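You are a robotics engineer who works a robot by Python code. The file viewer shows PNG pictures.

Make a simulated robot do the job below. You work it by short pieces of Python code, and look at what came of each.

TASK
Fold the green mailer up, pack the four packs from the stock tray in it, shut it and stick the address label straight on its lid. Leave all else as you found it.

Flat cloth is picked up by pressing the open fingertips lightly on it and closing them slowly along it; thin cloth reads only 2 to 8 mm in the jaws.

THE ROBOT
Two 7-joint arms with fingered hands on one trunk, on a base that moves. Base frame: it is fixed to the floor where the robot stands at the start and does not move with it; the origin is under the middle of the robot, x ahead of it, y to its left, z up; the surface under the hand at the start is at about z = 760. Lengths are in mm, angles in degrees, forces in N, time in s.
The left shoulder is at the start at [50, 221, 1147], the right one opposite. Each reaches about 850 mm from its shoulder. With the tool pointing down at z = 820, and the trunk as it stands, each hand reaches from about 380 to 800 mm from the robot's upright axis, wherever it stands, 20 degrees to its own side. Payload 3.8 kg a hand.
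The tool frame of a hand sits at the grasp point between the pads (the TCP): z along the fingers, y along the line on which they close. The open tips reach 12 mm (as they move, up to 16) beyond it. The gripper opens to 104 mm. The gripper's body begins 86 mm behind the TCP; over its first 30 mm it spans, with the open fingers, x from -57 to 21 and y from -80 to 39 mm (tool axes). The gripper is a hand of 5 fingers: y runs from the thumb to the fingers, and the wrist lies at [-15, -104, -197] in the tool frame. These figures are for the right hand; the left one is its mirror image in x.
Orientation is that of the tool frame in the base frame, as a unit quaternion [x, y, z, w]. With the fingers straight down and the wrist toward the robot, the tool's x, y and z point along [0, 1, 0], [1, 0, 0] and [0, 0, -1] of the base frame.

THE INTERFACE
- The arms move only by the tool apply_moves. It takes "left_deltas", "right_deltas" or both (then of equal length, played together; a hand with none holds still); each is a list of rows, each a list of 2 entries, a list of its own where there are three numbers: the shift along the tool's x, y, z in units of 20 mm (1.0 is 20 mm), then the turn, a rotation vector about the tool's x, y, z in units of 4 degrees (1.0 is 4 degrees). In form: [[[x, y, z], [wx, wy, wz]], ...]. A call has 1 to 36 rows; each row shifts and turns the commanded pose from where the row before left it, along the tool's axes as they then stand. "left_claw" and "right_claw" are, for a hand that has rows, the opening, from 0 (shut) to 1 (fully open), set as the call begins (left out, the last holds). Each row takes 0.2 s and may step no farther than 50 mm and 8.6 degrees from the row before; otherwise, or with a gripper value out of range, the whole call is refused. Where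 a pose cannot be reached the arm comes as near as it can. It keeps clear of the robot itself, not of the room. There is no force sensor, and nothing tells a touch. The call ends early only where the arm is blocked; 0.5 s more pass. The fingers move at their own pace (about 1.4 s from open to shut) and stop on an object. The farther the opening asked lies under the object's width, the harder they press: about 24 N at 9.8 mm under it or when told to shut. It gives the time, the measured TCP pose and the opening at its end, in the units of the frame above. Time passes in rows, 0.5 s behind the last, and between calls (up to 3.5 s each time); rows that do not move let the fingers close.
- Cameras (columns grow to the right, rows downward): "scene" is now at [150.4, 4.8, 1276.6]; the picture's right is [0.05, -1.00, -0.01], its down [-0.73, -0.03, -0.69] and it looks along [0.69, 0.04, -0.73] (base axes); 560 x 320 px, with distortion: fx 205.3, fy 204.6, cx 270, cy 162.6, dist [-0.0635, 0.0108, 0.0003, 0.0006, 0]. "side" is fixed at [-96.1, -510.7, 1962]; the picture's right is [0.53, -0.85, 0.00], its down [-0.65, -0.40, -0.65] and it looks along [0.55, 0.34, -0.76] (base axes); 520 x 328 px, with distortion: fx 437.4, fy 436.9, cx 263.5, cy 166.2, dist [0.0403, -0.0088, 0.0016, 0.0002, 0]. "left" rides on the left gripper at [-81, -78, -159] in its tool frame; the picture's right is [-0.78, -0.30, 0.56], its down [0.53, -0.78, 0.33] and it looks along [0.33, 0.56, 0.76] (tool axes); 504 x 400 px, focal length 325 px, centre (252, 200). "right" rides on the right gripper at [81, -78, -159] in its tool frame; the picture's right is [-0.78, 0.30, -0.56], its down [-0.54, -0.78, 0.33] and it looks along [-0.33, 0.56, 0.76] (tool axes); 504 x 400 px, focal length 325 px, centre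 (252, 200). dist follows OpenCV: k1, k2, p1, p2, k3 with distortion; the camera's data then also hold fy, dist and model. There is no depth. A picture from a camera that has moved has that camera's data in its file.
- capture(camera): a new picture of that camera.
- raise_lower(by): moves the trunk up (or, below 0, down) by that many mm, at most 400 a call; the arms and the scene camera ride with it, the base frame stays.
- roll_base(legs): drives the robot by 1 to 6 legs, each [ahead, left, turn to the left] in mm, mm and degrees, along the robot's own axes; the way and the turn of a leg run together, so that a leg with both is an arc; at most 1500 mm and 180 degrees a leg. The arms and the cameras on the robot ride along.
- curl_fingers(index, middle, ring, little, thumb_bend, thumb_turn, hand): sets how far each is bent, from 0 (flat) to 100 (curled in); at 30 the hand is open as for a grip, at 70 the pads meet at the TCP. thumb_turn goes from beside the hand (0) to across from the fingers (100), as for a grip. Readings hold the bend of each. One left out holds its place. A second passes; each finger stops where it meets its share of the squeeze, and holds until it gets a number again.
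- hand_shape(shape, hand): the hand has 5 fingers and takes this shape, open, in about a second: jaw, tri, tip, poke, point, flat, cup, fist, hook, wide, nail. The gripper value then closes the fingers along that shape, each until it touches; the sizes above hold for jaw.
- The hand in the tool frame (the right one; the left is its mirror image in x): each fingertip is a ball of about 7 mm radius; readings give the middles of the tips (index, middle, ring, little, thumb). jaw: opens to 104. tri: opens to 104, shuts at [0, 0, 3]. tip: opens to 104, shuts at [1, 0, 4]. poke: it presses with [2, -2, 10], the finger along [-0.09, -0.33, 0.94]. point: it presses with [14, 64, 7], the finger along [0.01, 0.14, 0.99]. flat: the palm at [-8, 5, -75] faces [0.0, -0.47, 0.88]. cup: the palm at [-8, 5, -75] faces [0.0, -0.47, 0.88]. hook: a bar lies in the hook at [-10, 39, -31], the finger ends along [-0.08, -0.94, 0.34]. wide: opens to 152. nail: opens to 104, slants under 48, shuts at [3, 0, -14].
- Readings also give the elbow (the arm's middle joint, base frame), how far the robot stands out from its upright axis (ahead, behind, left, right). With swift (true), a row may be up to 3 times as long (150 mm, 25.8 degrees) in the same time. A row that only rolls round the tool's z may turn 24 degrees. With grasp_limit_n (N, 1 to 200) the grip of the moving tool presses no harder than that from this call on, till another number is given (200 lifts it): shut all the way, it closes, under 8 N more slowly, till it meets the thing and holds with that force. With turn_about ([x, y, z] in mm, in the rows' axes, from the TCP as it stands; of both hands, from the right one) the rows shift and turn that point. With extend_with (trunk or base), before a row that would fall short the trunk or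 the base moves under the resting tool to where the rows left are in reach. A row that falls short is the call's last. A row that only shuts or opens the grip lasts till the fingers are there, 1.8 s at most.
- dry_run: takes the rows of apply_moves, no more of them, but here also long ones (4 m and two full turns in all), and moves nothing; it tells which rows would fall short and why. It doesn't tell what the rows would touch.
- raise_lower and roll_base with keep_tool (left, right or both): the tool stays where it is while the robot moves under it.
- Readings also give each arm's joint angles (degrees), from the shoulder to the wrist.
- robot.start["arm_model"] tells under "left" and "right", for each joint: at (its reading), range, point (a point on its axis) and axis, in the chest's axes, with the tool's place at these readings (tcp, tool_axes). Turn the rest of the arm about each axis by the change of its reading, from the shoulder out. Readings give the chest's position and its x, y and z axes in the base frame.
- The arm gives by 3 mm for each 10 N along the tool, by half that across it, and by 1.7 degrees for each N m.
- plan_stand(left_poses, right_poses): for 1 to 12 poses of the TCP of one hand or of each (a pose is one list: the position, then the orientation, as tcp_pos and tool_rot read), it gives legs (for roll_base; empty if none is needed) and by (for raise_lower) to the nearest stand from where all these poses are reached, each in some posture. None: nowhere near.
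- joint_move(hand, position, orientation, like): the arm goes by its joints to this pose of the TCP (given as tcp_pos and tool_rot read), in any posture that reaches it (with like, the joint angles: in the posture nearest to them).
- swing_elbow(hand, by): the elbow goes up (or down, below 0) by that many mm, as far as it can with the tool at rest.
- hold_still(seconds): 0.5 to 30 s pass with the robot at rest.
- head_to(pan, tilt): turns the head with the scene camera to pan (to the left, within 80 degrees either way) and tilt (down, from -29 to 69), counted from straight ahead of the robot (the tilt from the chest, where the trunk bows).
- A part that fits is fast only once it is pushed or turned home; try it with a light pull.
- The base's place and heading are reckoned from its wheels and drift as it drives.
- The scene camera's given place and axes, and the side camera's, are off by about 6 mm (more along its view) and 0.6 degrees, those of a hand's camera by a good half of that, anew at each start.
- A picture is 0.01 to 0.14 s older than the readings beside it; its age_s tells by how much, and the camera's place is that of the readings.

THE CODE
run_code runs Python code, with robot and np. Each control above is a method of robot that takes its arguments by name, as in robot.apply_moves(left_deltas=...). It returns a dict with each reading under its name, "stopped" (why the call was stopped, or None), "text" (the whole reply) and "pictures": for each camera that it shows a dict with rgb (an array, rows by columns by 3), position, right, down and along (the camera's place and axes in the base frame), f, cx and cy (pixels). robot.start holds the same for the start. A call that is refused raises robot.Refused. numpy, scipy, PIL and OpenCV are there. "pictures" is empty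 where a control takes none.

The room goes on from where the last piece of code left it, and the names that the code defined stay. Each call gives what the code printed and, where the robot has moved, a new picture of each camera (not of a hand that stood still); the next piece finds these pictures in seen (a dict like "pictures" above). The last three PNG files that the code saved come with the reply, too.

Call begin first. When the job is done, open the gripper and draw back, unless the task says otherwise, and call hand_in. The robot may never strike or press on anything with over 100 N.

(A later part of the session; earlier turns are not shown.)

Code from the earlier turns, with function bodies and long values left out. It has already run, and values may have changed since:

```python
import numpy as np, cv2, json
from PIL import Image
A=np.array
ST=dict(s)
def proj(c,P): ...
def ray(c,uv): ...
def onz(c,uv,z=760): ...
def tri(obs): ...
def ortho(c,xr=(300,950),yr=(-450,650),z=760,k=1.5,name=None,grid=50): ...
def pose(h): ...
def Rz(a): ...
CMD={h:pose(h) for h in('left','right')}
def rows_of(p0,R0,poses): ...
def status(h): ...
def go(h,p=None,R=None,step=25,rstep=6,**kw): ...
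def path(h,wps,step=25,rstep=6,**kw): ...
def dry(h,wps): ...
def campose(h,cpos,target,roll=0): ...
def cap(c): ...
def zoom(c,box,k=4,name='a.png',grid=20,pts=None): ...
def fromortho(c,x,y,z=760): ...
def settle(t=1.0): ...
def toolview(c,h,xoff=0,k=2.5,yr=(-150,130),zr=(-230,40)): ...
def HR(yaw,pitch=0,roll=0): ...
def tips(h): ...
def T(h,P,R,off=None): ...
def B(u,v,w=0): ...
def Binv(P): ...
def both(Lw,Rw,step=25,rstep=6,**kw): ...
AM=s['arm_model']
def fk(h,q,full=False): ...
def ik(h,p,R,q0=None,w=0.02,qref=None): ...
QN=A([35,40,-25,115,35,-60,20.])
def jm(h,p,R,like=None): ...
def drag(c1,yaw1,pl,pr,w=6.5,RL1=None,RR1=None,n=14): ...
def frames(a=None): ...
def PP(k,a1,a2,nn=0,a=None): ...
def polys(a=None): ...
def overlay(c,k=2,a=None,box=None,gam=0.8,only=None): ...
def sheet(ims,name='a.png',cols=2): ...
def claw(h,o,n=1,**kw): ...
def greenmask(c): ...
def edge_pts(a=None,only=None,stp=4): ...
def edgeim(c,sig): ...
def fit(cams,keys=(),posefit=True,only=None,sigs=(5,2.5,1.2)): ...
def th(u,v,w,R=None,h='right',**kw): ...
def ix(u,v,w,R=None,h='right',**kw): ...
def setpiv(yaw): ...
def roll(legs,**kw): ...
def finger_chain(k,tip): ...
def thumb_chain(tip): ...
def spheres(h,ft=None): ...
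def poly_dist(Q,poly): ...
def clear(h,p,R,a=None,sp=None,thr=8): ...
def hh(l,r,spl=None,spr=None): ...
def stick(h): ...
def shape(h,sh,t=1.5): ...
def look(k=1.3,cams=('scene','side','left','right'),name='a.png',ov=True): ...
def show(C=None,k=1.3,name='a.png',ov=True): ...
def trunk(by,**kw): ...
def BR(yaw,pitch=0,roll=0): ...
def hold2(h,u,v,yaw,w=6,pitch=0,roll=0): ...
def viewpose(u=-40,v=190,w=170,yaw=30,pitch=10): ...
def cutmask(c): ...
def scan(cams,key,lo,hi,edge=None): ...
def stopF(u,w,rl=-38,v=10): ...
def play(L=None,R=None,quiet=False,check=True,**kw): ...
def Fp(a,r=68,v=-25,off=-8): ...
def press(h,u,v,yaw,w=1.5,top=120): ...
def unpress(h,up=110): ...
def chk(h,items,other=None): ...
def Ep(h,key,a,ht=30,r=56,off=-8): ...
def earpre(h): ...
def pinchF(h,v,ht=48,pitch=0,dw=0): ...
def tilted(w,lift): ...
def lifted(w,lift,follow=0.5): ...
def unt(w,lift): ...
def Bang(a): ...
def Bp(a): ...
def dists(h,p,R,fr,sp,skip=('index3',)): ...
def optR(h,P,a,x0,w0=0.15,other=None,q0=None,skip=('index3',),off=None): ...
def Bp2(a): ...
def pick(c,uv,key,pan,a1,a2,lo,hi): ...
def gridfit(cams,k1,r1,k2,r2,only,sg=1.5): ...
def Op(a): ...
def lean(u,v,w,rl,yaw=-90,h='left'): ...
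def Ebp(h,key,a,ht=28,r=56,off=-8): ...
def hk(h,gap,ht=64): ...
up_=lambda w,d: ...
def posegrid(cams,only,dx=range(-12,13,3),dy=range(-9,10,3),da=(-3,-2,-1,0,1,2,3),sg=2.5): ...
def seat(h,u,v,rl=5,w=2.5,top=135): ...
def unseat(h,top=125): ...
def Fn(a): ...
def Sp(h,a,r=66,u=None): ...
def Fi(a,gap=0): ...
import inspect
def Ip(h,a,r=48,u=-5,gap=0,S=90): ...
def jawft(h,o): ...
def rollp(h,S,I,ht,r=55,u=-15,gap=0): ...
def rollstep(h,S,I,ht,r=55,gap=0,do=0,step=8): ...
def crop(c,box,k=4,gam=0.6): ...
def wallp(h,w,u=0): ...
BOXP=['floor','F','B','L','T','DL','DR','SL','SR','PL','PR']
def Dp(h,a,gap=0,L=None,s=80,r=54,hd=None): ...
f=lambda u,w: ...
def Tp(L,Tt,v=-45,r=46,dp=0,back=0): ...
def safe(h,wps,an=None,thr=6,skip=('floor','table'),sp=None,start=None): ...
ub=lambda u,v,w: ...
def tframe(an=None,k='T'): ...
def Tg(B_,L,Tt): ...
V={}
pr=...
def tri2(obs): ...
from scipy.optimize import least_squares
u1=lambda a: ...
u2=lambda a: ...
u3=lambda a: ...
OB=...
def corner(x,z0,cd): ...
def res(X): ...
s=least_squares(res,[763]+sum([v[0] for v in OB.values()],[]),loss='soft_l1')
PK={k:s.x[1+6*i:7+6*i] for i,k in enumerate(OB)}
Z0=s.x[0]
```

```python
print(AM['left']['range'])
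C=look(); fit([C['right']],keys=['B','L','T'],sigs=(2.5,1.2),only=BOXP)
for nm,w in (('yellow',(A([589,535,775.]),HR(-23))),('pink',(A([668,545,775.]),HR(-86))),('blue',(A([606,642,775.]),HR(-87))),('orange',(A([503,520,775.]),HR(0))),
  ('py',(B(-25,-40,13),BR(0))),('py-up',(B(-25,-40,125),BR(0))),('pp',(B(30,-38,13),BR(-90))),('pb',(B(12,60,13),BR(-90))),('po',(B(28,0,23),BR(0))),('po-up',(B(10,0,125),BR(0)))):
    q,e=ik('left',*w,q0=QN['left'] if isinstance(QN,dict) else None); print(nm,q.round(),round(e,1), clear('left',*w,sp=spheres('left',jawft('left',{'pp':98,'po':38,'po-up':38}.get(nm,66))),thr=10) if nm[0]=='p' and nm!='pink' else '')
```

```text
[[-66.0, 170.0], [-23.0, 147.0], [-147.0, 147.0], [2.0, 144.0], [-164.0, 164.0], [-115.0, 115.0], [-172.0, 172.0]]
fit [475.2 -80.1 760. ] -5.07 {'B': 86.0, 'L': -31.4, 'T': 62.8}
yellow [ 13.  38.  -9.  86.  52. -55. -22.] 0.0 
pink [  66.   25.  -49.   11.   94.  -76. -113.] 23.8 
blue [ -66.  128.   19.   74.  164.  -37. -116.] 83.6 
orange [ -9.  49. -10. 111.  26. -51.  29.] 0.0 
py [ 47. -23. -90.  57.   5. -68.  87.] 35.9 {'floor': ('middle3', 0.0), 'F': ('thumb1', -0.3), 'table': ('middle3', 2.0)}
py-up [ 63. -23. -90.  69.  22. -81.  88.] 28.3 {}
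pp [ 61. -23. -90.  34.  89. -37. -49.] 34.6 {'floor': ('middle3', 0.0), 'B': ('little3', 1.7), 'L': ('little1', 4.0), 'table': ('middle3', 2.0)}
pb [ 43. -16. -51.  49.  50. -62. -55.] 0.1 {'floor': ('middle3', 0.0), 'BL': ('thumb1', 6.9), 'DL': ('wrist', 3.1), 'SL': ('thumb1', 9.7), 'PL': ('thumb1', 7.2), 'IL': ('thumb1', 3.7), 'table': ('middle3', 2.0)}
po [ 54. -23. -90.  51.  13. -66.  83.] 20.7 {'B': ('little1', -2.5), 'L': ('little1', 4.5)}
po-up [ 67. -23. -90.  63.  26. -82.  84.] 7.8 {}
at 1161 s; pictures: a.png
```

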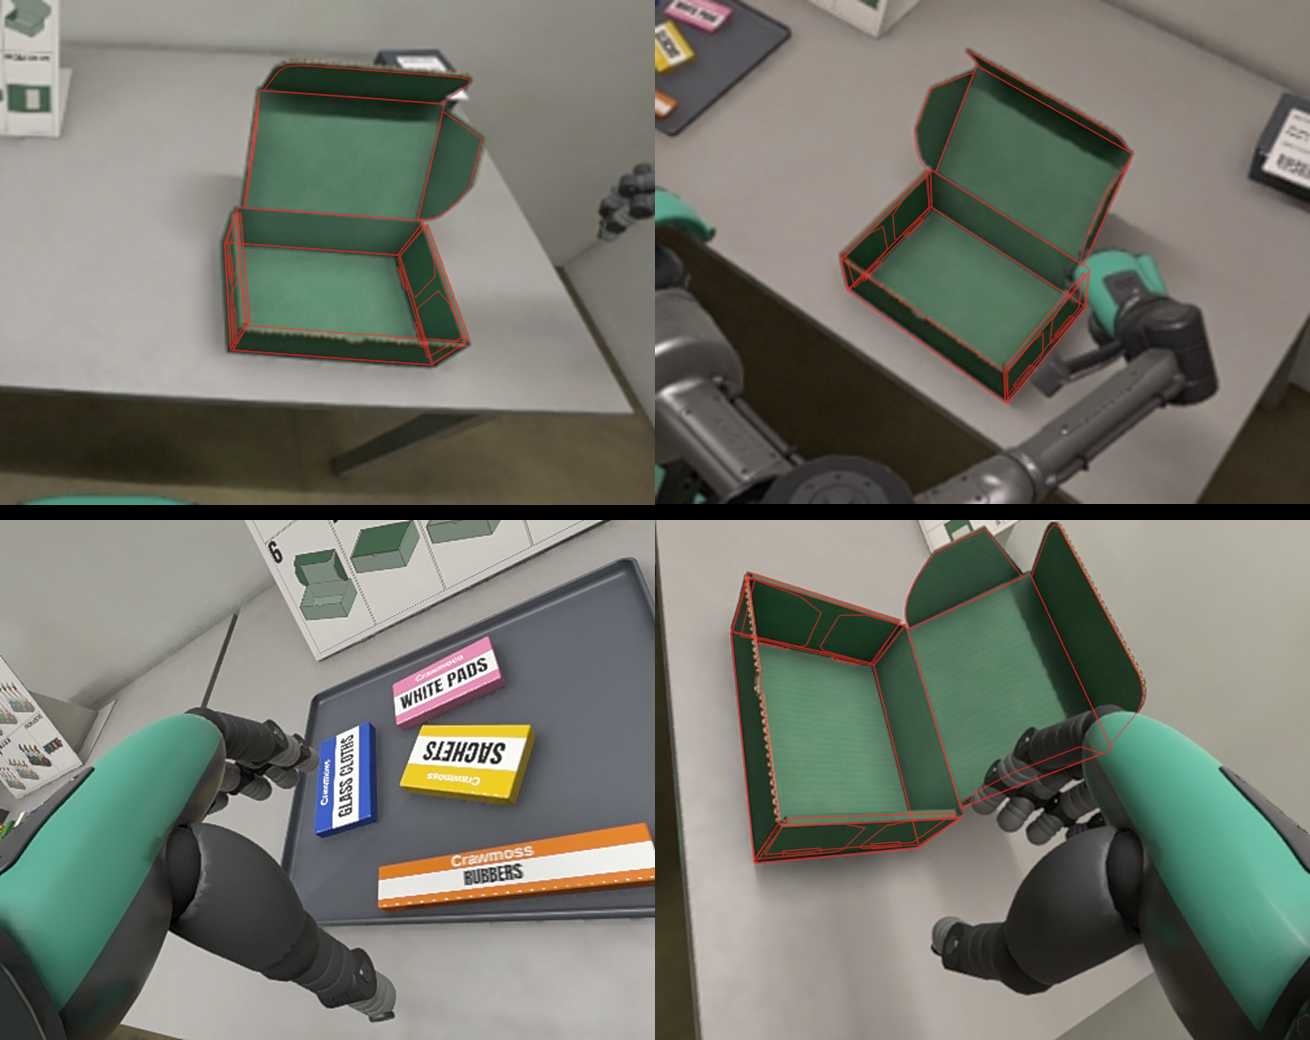

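```python
bx,by,_=ST['robot x, y, heading']
def ikat(h,w,x,y,dz=0):
    return ik(h,w[0]-A([x-bx,y-by,dz]),w[1],q0=A([20,35,-30,95,65,-70,-30.]))
picks={'yellow':(A([589,535,775.]),HR(-23)),'pink':(A([668,545,775.]),HR(-86)),'blue':(A([606,642,775.]),HR(-87)),'orange':(A([503,520,775.]),HR(0))}
puts={'py':(B(-22,-40,13),BR(0)),'py-up':(B(-22,-40,125),BR(0)),'pp':(B(24,-38,13),BR(-90)),'pb':(B(10,55,13),BR(-90)),'po':(B(18,0,23),BR(0)),'po-up':(B(10,0,125),BR(0))}
for st in ((120,340,-40),(130,380,0)):
    print(st,[(k,int(q[3]),round(e)) for k,w in picks.items() for q,e in [ikat('left',w,*st)]])
for st in ((60,30,-40),(60,-30,-40),(60,-30,0)):
    print(st,[(k,int(q[1]),int(q[3]),round(e)) for k,w in puts.items() for q,e in [ikat('left',w,*st)]])
c=cap('scene'); print([onz(c,uv,0).round() for uv in ((472,222),(520,275),(555,318))])
zoom(c,(380,120,560,320),4,'a.png')
```

```text
(120, 340, -40) [('yellow', 109, 0), ('pink', 58, 0), ('blue', 70, 0), ('orange', 128, 0)]
(130, 380, 0) [('yellow', 106, 0), ('pink', 57, 0), ('blue', 71, 0), ('orange', 123, 0)]
(60, 30, -40) [('py', -4, 91, 0), ('py-up', -8, 101, 0), ('pp', -1, 68, 0), ('pb', 12, 83, 0), ('po', -1, 92, 0), ('po-up', -4, 102, 0)]
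(60, -30, -40) [('py', 0, 102, 0), ('py-up', -1, 112, 0), ('pp', 7, 77, 0), ('pb', 20, 88, 0), ('po', 9, 102, 0), ('po-up', 10, 112, 0)]
(60, -30, 0) [('py', 0, 96, 0), ('py-up', 0, 109, 0), ('pp', 5, 71, 0), ('pb', 19, 83, 0), ('po', 2, 96, 0), ('po-up', 5, 109, 0)]
[array([  705., -1234.,     0.]), array([  359., -1341.,     0.]), array([  149., -1372.,     0.])]
at 1161 s; pictures: a.png
```

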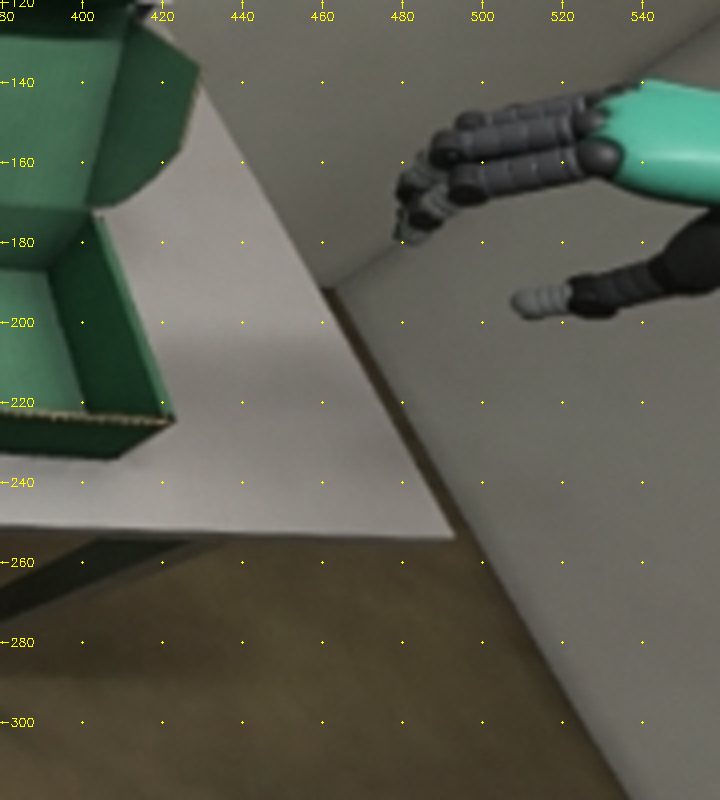

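```python
def stand(x,y,hd=0):
    bx,by,bh=ST['robot x, y, heading']; d=Rz(-bh).apply([x-bx,y-by,0]); return roll([[float(d[0]),float(d[1]),float(hd-bh)]])
def rel(x,y,z):
    bx,by,bh=ST['robot x, y, heading']; return A([bx,by,0])+Rz(bh).apply([x,y,z])
def pkdraw(c,names=None,k=2.5,box=(100,60,504,400)):
    im=crop(c,box,k,0.9).copy()
    for nm in names or PK:
        x=PK[nm]; cs=[(1,1),(1,-1),(-1,-1),(-1,1)]
        for t,col in ((1,(255,0,0)),(0,(0,255,255))):
            q=(proj(c,A([corner(x,Z0,(a,b,t)) for a,b in cs]))+0.5-A(box[:2]))*k
            cv2.polylines(im,[np.round(q).astype('int32')],True,col,1,cv2.LINE_AA)
    return im
go('right',rel(270,-540,1040),HR(40,5),quiet=True)
go('left',rel(420,250,960),HR(-20,0),quiet=True)
trunk(-40); stand(120,340)
def pkpose(nm,z,across=True,sh=0,sy=0):
    x=PK[nm]; hd=(x[2]-90 if across else x[2]); hd=(hd+135)%180-135; R=HR(hd)
    return (A([x[0],x[1],z])-R.apply([4+sh,-sy,0]),R)
go('left',*pkpose('yellow',835),left_claw=70/104); settle(1); c=cap('left')
Image.fromarray(pkdraw(c)).save('a.png')
```

```text
None [78.5, 201.7, 1183.1] [0.1068, -0.0001, 0.9943] [-255.0, 201.0]
None [124.4, 337.6, -0.4] [495.0, 358.0, 579.0, 687.0]
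left pos [587.3 527.6 836.7] err [-0.2 -3.4  1.7] rerr 0.1 w 70.7 q [20.0, 51.0, -28.7, 119.5, 40.0, -64.5, 19.6]
at 1170 s; pictures: scene, right, left, side, a.png
```

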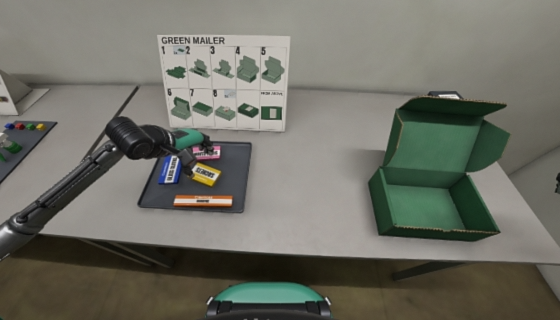

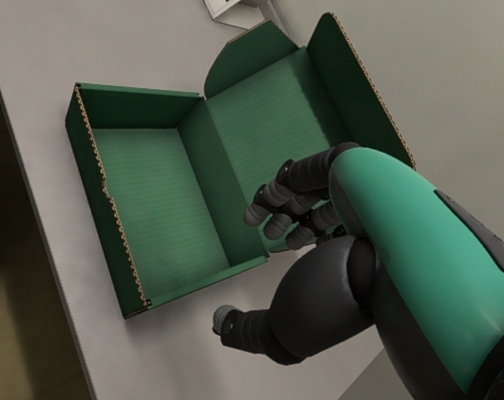

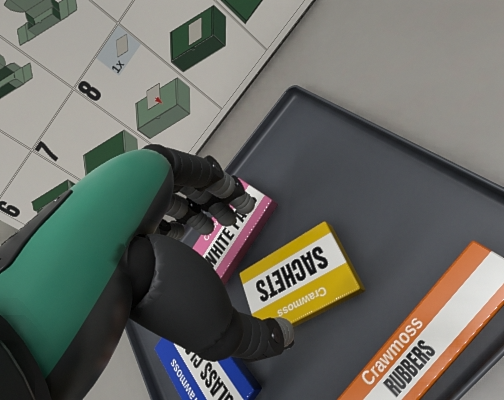

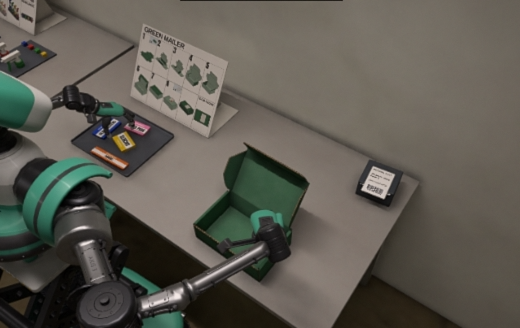

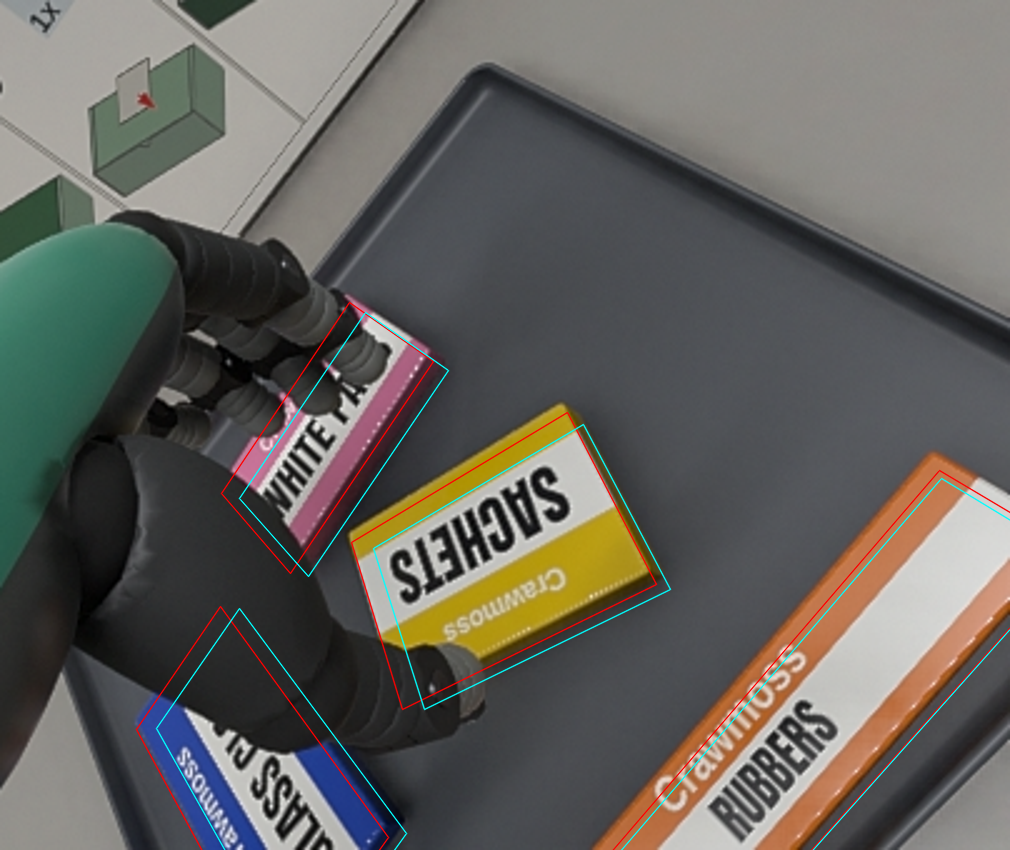

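```python
def pkupd(nm,c,obs,k=2.5,box=(100,60)):
    x=PK[nm]; D=[onz(c,(A(uv)+0.5)/k-0.5+A(box),Z0+x[5])-corner(x,Z0,cd) for cd,uv in obs]; print(nm,np.round(D,1).tolist()); return np.mean(D,0)[:2]
dd=pkupd('yellow',c,[((1,-1,1),(349,535)),((-1,-1,1),(564,403)),((-1,1,1),(651,573))])
pkupd('orange',c,[((-1,-1,1),(932,451))]); pkupd('pink',c,[((-1,1,1),(431,350))]); pkupd('blue',c,[((1,1,1),(135,720))]) 
for k in PK: PK[k][:2]+=dd
def exact(h,w,step=6,n=2,tol=0.8,z=True,**kw):
    go(h,*w,step=step,quiet=True,**kw)
    for i in range(n):
        e=w[0]-pose(h)[0]
        if not z: e[2]=0
        if np.abs(e).max()<tol: break
        go(h,CMD[h][0]+np.clip(e,-4,4),w[1],quiet=True)
    print(h,'at',pose(h)[0].round(1),'off',(pose(h)[0]-w[0]).round(1),'cmd-off',(CMD[h][0]-w[0]).round(1))
exact('left',pkpose('yellow',792),step=10)
o_=CMD['left'][0]-pkpose('yellow',792)[0]
go('left',pkpose('yellow',776)[0]+o_,step=4); print(tips('left').round(1).tolist())
c=cap('left'); Image.fromarray(pkdraw(c,['yellow'])).save('a.png')
```

```text
yellow [[2.0, -1.0, 0.0], [2.4, -1.7, 0.0], [2.3, -1.3, 0.0]]
orange [[3.3, -2.8, 0.0]]
pink [[3.3, -2.4, 0.0]]
blue [[2.3, -1.5, 0.0]]
left at [589.1 530.  790.5] off [-0.6  0.4 -1.5] cmd-off [-1.4  2.  -1.1]
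left pos [590.  528.3 775.8] err [ 1.7 -3.3  0.9] rerr 0.3 w 71.1 q [16.6, 48.1, -31.7, 112.6, 35.4, -56.5, 17.6]
[[626.1, 506.2, 772.0], [633.3, 521.9, 772.5], [640.4, 536.8, 774.9], [647.1, 551.4, 788.8], [551.0, 544.8, 772.7]]
at 1174 s; pictures: scene, left, side, a.png
```

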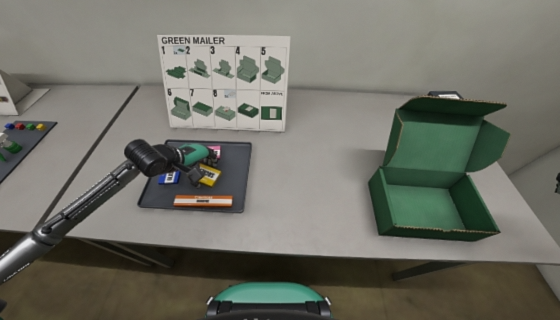

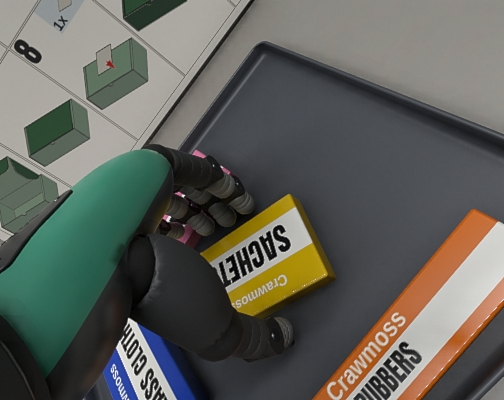

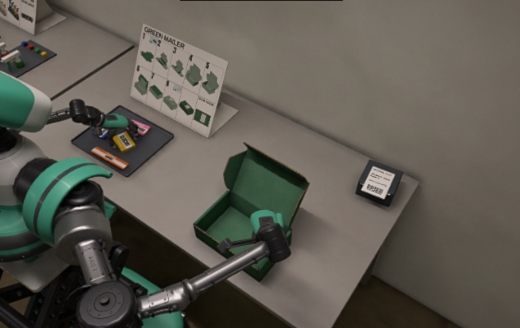

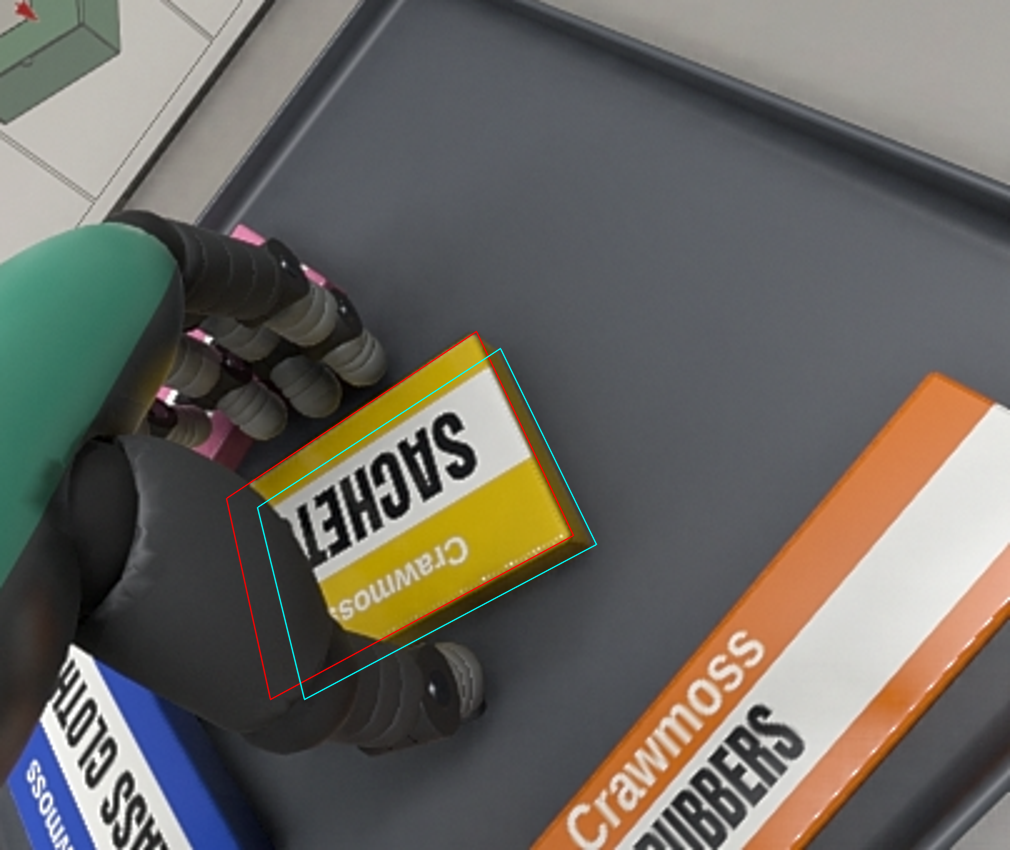

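```python
p,R=CMD['left']
for dz in (-2,-4):
    go('left',p+A([0,0,dz]),R); print(tips('left')[:,2].round(1))
go('left',p+A([0,0,-1.5]),R)
claw('left',0,n=5,grasp_limit_n=10); settle(1.5); status('left'); print(tips('left').round(1).tolist())
p,R=CMD['left']; go('left',p+A([0,0,35]),R,step=5); settle(0.5); status('left')
c=cap('left'); Image.fromarray(pkdraw(c,['pink'])).save('a.png')
```

```text
left pos [590.1 528.2 775.5] err [ 1.8 -3.4  2.6] rerr 0.4 w 71.0 q [16.6, 48.1, -31.7, 112.5, 35.2, -56.3, 17.6]
[771.9 772.3 774.8 788.6 772.7]
left pos [590.5 528.2 775.4] err [ 2.2 -3.4  4.5] rerr 0.2 w 71.1 q [16.7, 48.1, -31.8, 112.3, 35.4, -56.3, 17.4]
[771.6 772.  774.4 788.2 772.8]
left pos [590.1 528.6 775.7] err [ 1.8 -3.   2.3] rerr 0.4 w 69.1 q [16.4, 48.2, -31.6, 112.6, 35.2, -56.2, 17.6]
left pos [590.5 528.4 775.5] err [ 2.2 -3.2  2.1] rerr 0.2 w 48.3 q [16.7, 48.1, -31.7, 112.4, 35.4, -56.5, 17.5]
[[615.4, 511.2, 771.7], [621.9, 526.5, 771.7], [627.6, 542.2, 775.7], [630.7, 557.0, 788.0], [557.4, 540.9, 773.0]]
left pos [590.3 528.6 810.1] err [ 2.  -3.   1.7] rerr 0.2 w 47.9 q [18.2, 49.8, -29.9, 116.8, 37.8, -61.1, 18.7]
left pos [590.2 528.7 809.7] err [ 1.9 -2.9  1.3] rerr 0.2 w 47.9 q [18.2, 49.8, -29.9, 116.7, 37.9, -61.0, 18.7]
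at 1181 s; pictures: scene, left, side, a.png
```

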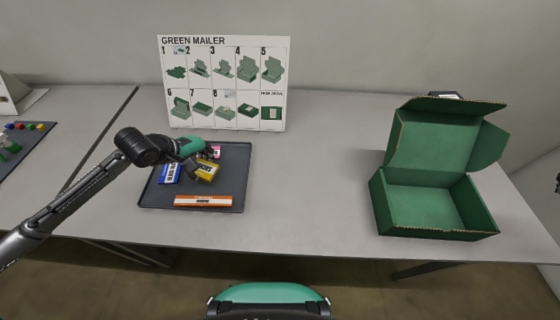

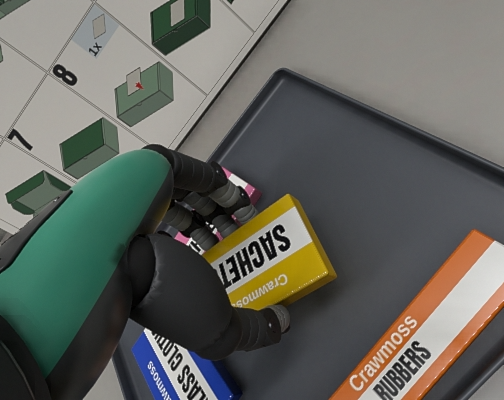

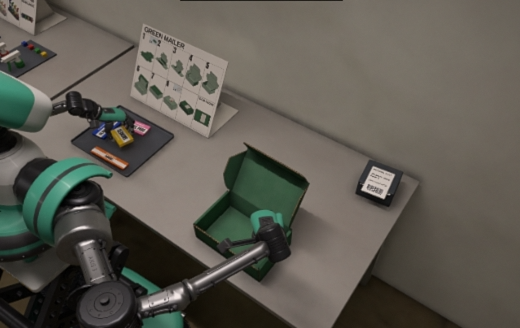

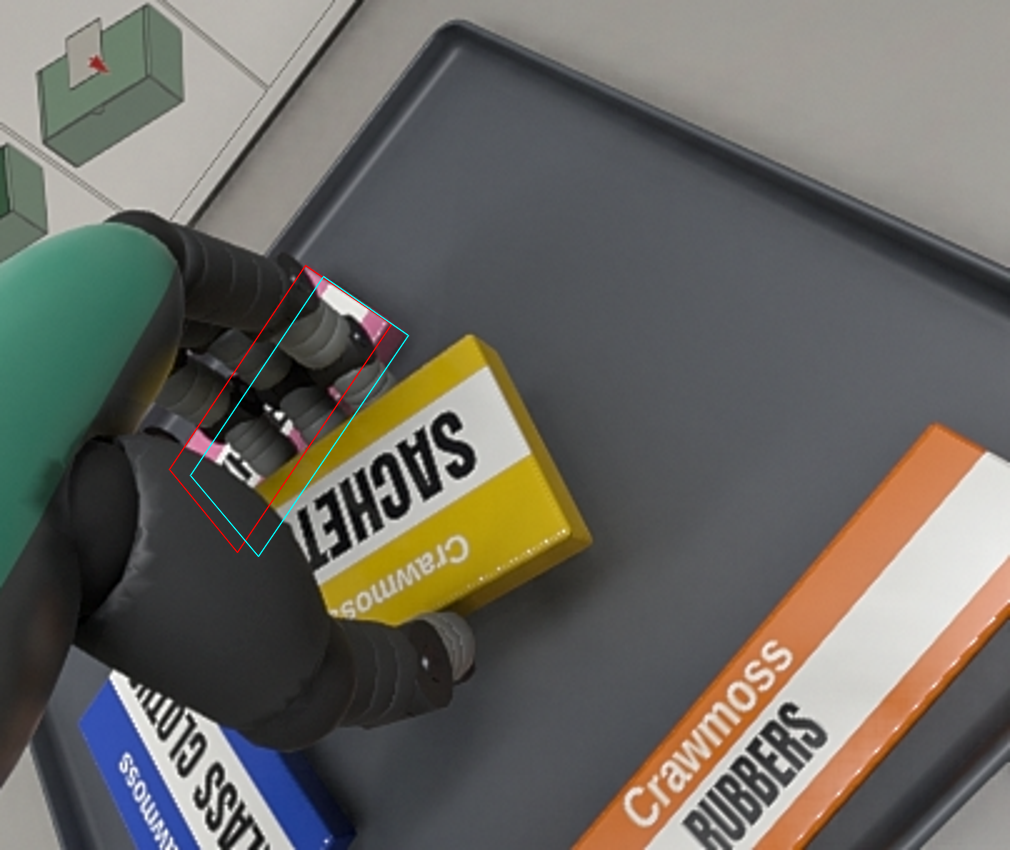

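```python
def tobox(hd,v=170):
    p,R=CMD['left']; path('left',[(A([p[0],p[1],880]),R),(rel(385,v,905),HR(hd))],quiet=True); stand(60,0); status('left')
    C=look(); fit([C['right'],C['left']],keys=['L','T'],sigs=(2.5,1.2),only=BOXP); return C
C=tobox(-10)
wl=[(B(-20,20,130),BR(0)),(B(-20,-40,125),BR(0))]; safe('left',wl+[(B(-20,-40,14),BR(0))])
path('left',wl); C=look()
```

```text
None [54.6, 4.1, 0.1] [456.0, 364.0, 521.0, 688.0]
left pos [448.1 168.1 907.5] err [0. 0. 0.] rerr 0.0 w 47.5 q [16.9, 52.6, -25.8, 142.0, 30.7, -85.2, 44.0]
fit [476.1 -73.3 760. ] -5.57 {'L': -33.2, 'T': 63.3}
left path clearance {} hands 283
left pos [ 450.9 -111.9  885.4] err [-1.4 -0.7  0.4] rerr 0.4 w 47.4 q [39.4, 0.2, -64.0, 108.7, -2.0, -103.8, 58.4]
at 1188 s; pictures: scene, right, left, side, a.png
```

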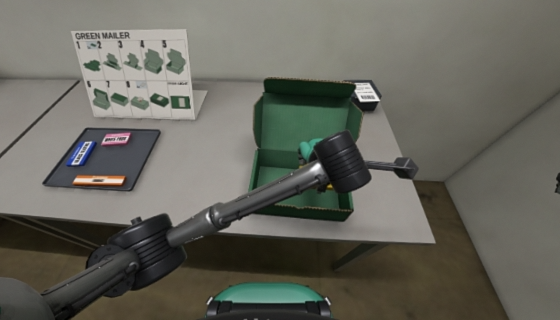

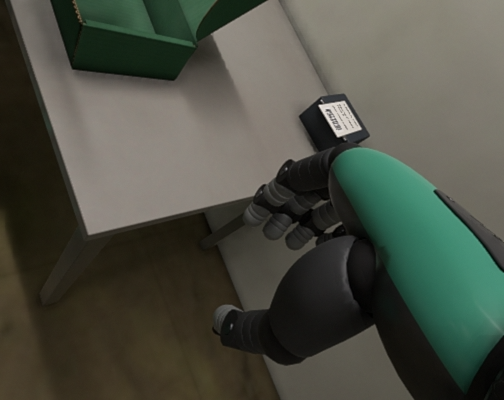

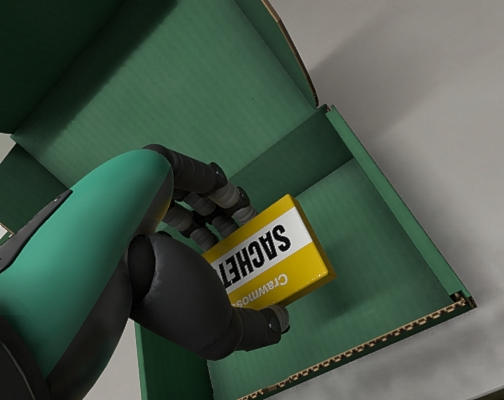

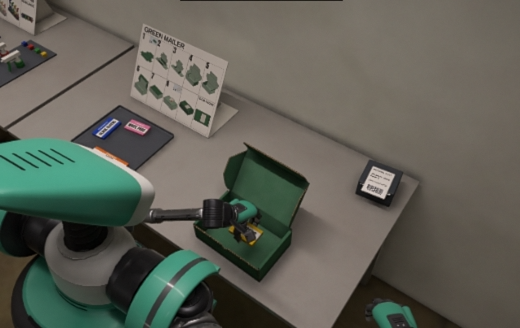

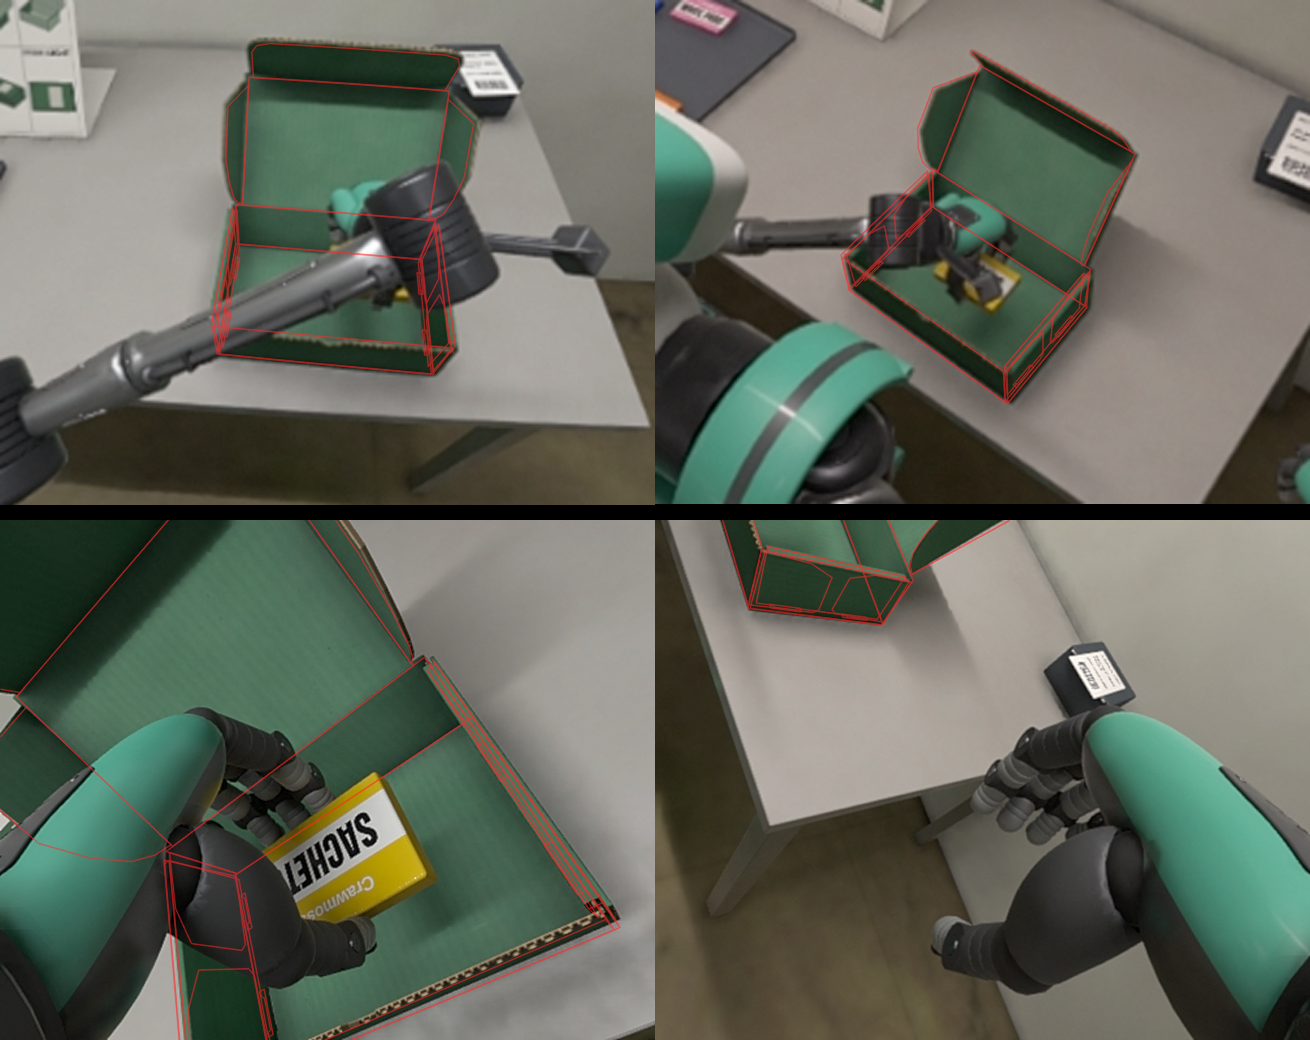

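```python
def put(u,v,w,hd,o,up=125):
    R=BR(hd); path('left',[(B(u,v,w+25),R)],step=15,quiet=True); go('left',B(u,v,w),R,step=4)
    claw('left',o/104,n=3); settle(1); print(ST['left_width'],Binv(tips('left')).round()[[0,1,4]].tolist())
    path('left',[(B(u,v,w+25),R)],step=6,quiet=True); go('left',B(u,v,up),R,step=20,quiet=True)
put(-19,-44,12,0,63)
C=look()
```

```text
left pos [ 453.2 -117.9  774.1] err [ 0.3 -2.6  2.1] rerr 0.4 w 47.7 q [33.9, 3.8, -70.0, 97.5, -6.4, -87.2, 65.0]
54.9 [[13.0, -51.0, 10.0], [13.0, -34.0, 11.0], [-56.0, -45.0, 11.0]]
at 1198 s; pictures: scene, left, side, a.png
```

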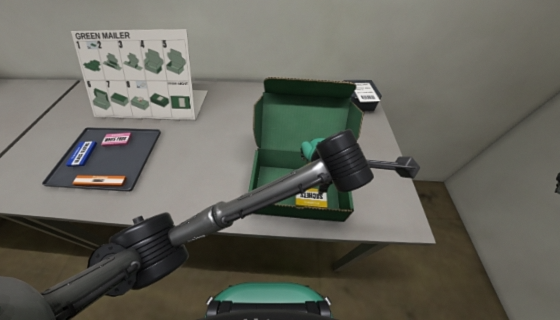

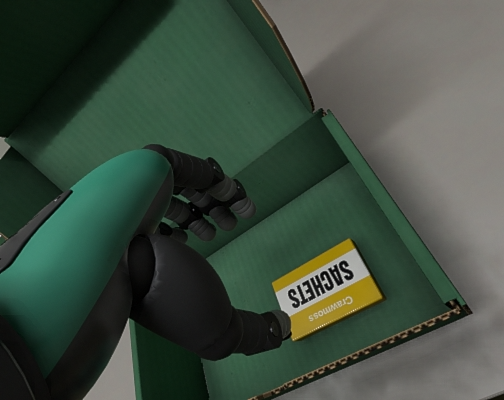

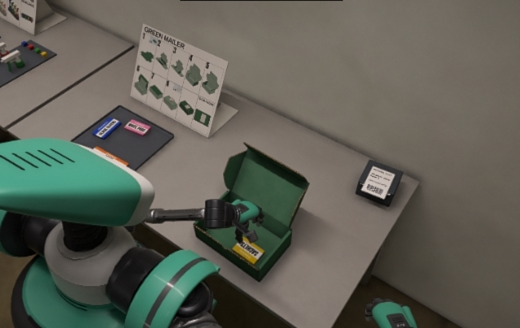

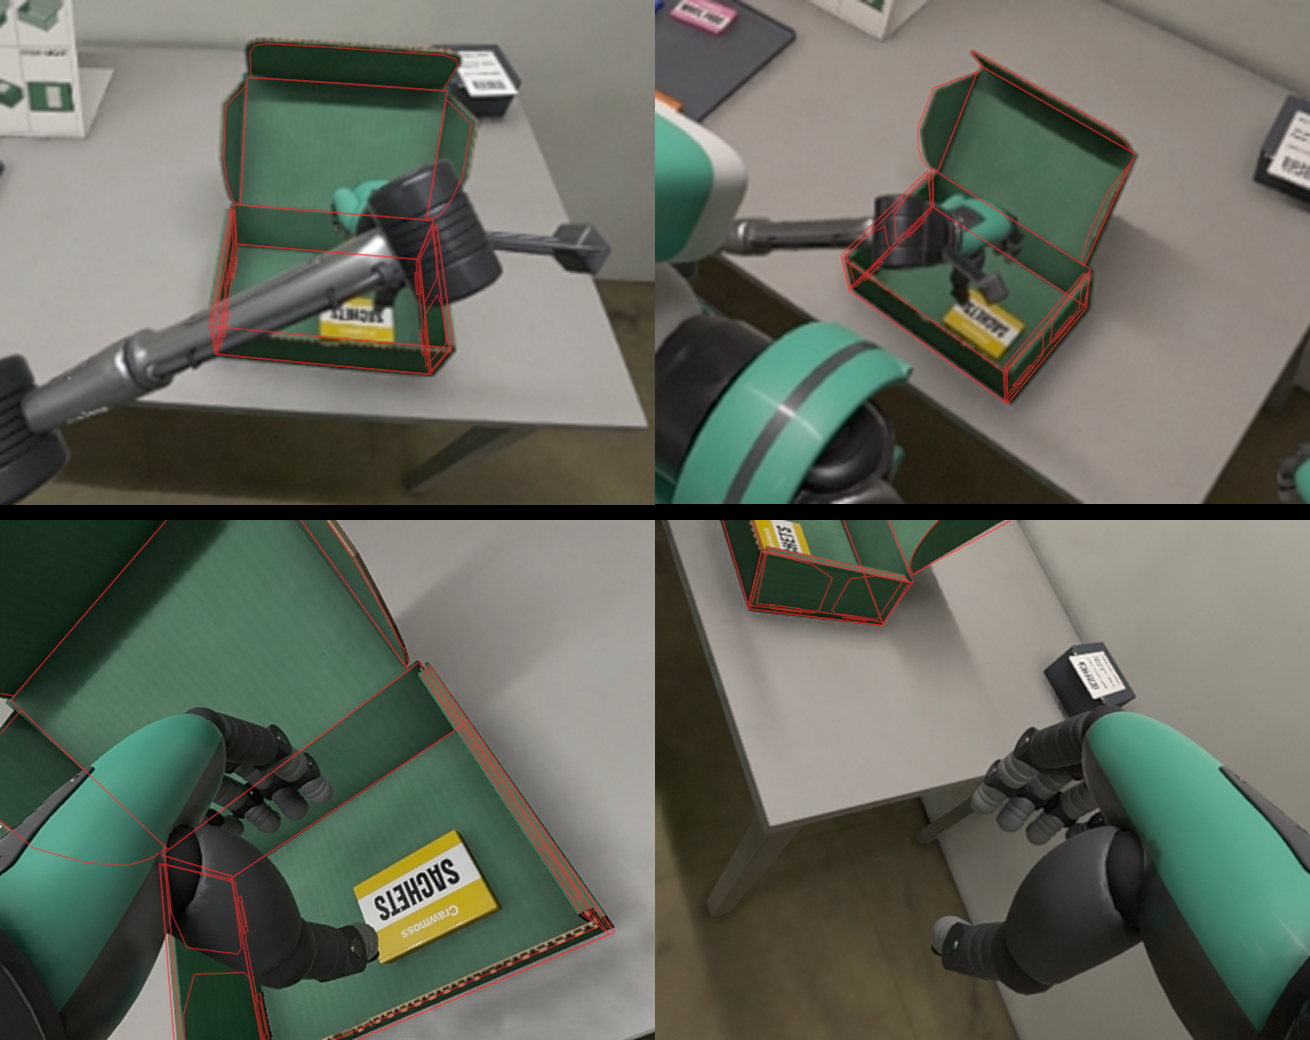

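```python
print([Binv(onz(C['left'],(A(uv)+0.5-[0,520])/1.3-0.5,774.6)).round(1).tolist() for uv in ((354,885),(456,831),(496,901),(383,962))])
def totray():
    p,R=CMD['left']; wl=[(B(-30,60,140),R),(rel(400,200,910),HR(-30))]
    assert not [v for v in safe('left',wl).values() if v[1]<3]
    path('left',wl,quiet=True); stand(120,340)
totray()
go('left',*pkpose('pink',835,across=False,sh=5),left_claw=1.0); settle(1); c=cap('left')
Image.fromarray(pkdraw(c,['pink','blue','orange'])).save('a.png')
```

```text
[[7.7, 1.1, 14.6], [5.1, -81.8, 14.6], [-44.2, -82.4, 14.6], [-47.4, 0.3, 14.6]]
left path clearance {} hands 286
None [126.0, 336.7, 0.4] [469.0, 353.0, 566.0, 690.0]
left pos [665.  542.1 834.9] err [ 0.3 -0.9 -0.1] rerr 0.3 w 95.4 q [50.1, 35.7, -36.3, 71.3, 83.8, -83.6, -71.2]
at 1208 s; pictures: scene, right, left, side, a.png
```

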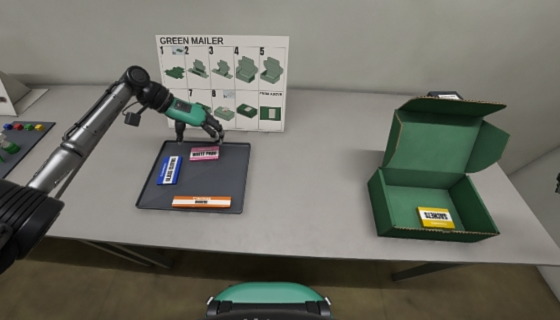

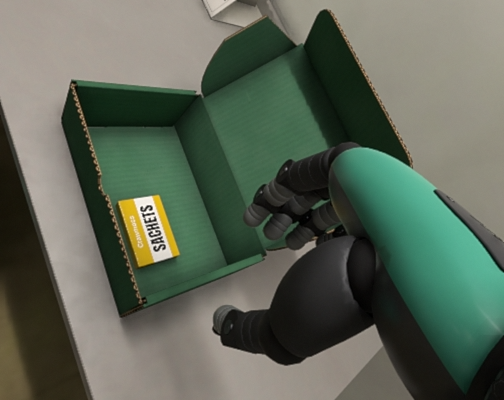

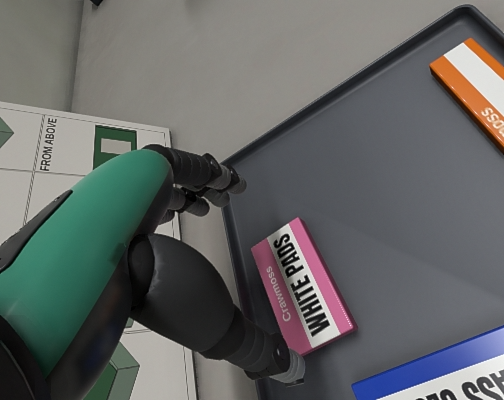

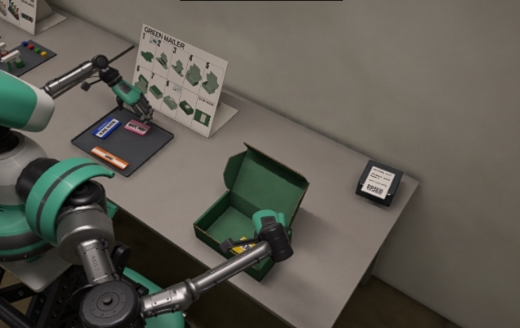

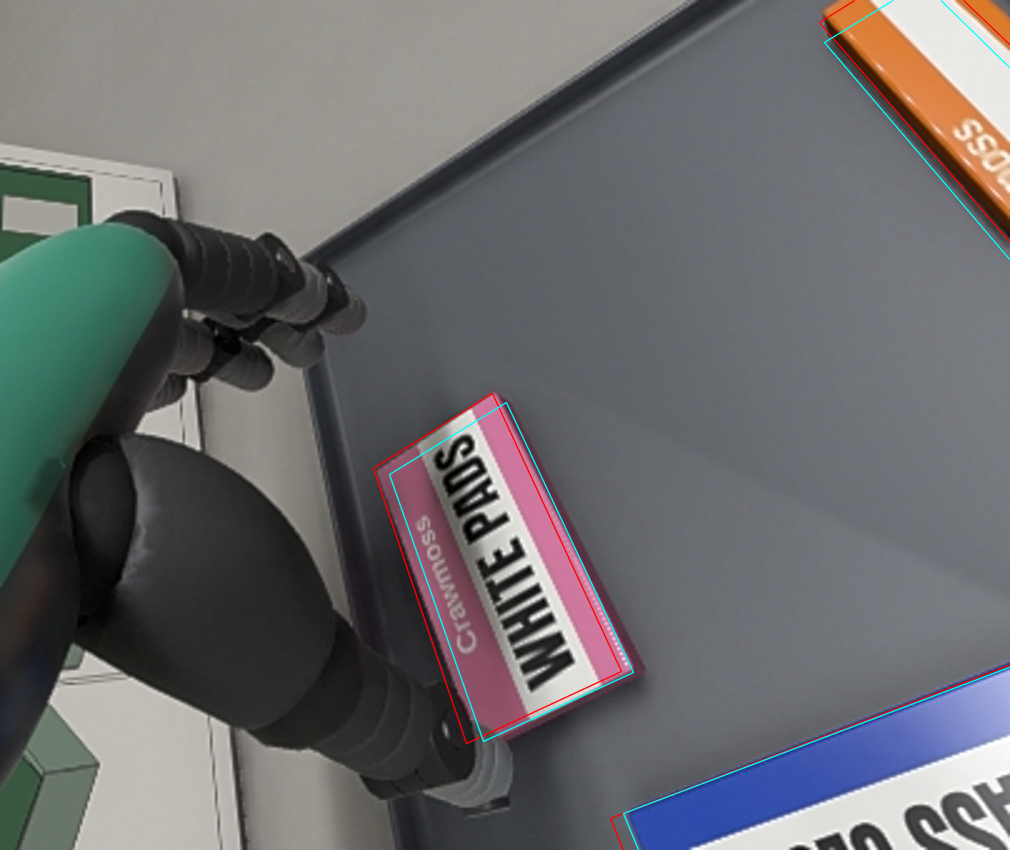

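```python
dd=pkupd('pink',c,[((-1,1,1),(496,392)),((-1,-1,1),(376,468)),((1,1,1),(633,672)),((1,-1,1),(480,741))]); PK['pink'][:2]+=dd
def grab(nm,lim=10,**kw):
    exact('left',pkpose(nm,790,**kw),step=10); o_=CMD['left'][0]-pkpose(nm,790,**kw)[0]
    go('left',pkpose(nm,774.8,**kw)[0]+o_,step=4); t=tips('left'); print(t.round(1).tolist())
    if t[[0,1,4],2].max()>775: print('a fingertip stands high'); return False
    claw('left',0,n=5,grasp_limit_n=lim); settle(1.5); status('left')
    p,R=CMD['left']; go('left',p+A([0,0,35]),R,step=5); settle(0.5); status('left'); return True
grab('pink',across=False,sh=5)
c=cap('left'); Image.fromarray(pkdraw(c,['blue'])).save('a.png')
```

```text
pink [[-1.5, 0.8, 0.0], [-1.3, 0.9, 0.0], [-3.0, 1.3, 0.0], [-4.4, 1.0, 0.0]]
left at [660.3 544.5 789.9] off [-1.9  0.5 -0.1] cmd-off [-0.4 -0.2  0.3]
left pos [662.8 543.4 775.4] err [ 1.  -0.4  0.3] rerr 0.3 w 95.3 q [46.8, 33.1, -37.1, 65.1, 82.4, -78.8, -77.6]
[[660.2, 484.8, 773.2], [677.5, 484.8, 771.8], [695.0, 485.8, 774.2], [708.9, 489.4, 795.0], [658.5, 603.4, 775.1]]
a fingertip stands high
at 1214 s; pictures: scene, left, side, a.png
```

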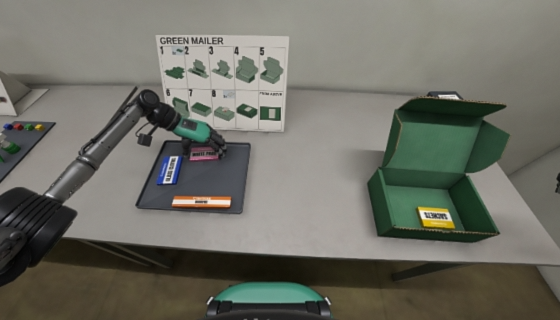

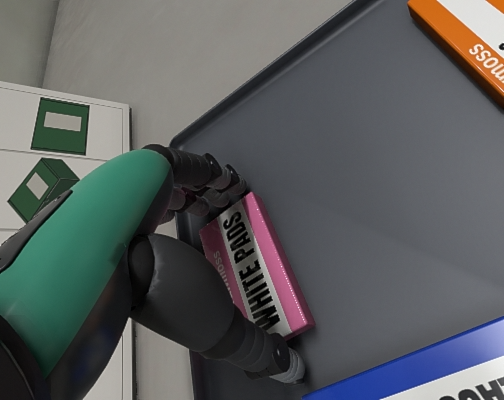

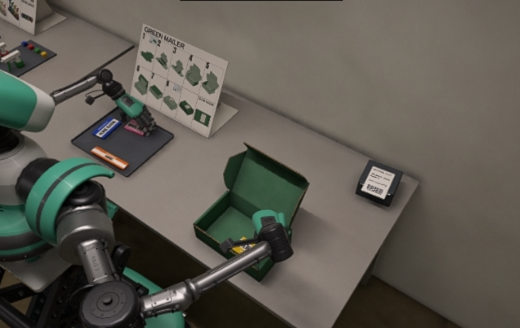

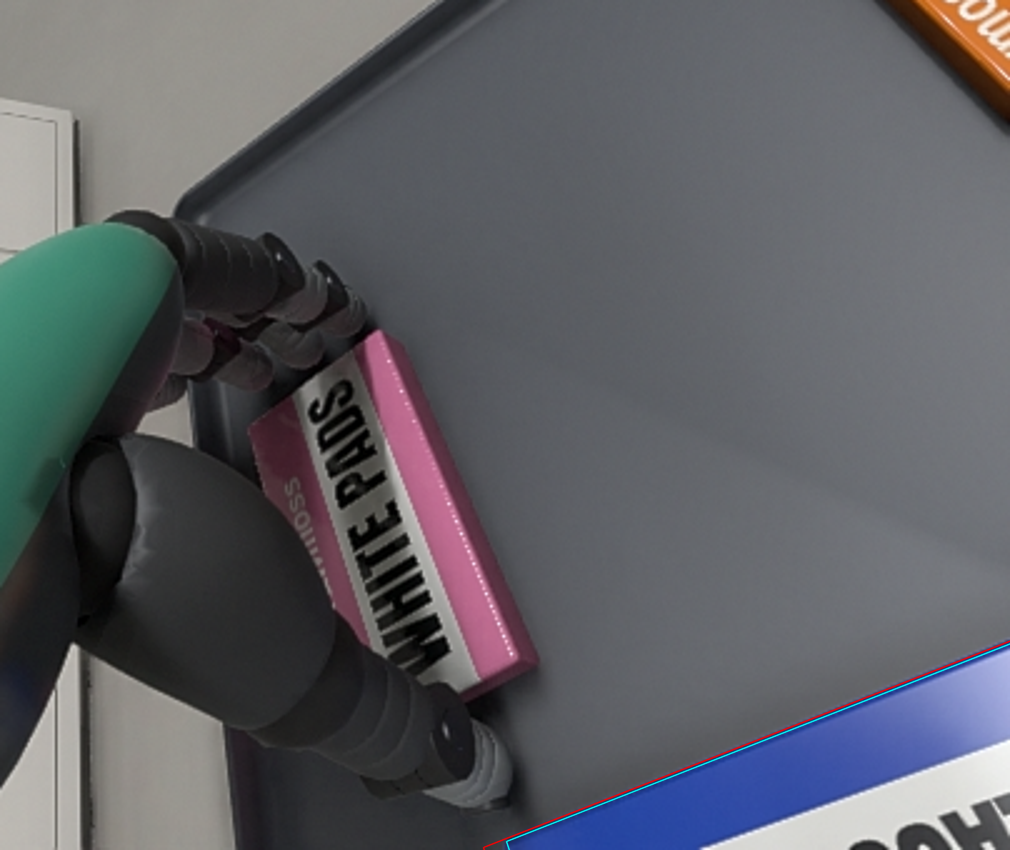

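```python
p,R=CMD['left']; hd=PK['pink'][2]-180
go('left',p+A([0,0,-1.5]),HR(hd,1.3)); print(tips('left')[:,2].round(1))
claw('left',0,n=5,grasp_limit_n=10); settle(1.5); status('left'); print(tips('left').round(1).tolist())
p,R=CMD['left']; go('left',p+A([0,0,35]),R,step=5); settle(0.5); status('left')
c=cap('left'); Image.fromarray(pkdraw(c,['blue'])).save('a.png')
```

```text
left pos [660.7 543.3 774.1] err [-1.1 -0.5  0.5] rerr 0.2 w 95.5 q [46.4, 33.0, -36.5, 64.4, 83.3, -78.7, -78.7]
[773.1 772.7 774.1 794.8 772.6]
left pos [661.7 546.1 774.8] err [-0.1  2.3  1.2] rerr 0.3 w 87.8 q [46.5, 33.0, -36.6, 64.6, 83.1, -78.8, -78.4]
[[658.7, 497.0, 770.7], [676.0, 497.7, 770.7], [692.1, 499.5, 775.8], [707.7, 503.6, 789.4], [658.9, 597.7, 770.9]]
left pos [661.  545.7 808.4] err [-0.8  1.9 -0.2] rerr 0.2 w 87.6 q [47.5, 34.8, -35.5, 69.0, 83.8, -81.5, -74.6]
left pos [661.1 545.8 808.5] err [-0.7  2.  -0.1] rerr 0.2 w 88.2 q [47.5, 34.8, -35.4, 69.0, 83.8, -81.5, -74.6]
at 1222 s; pictures: scene, left, side, a.png
```

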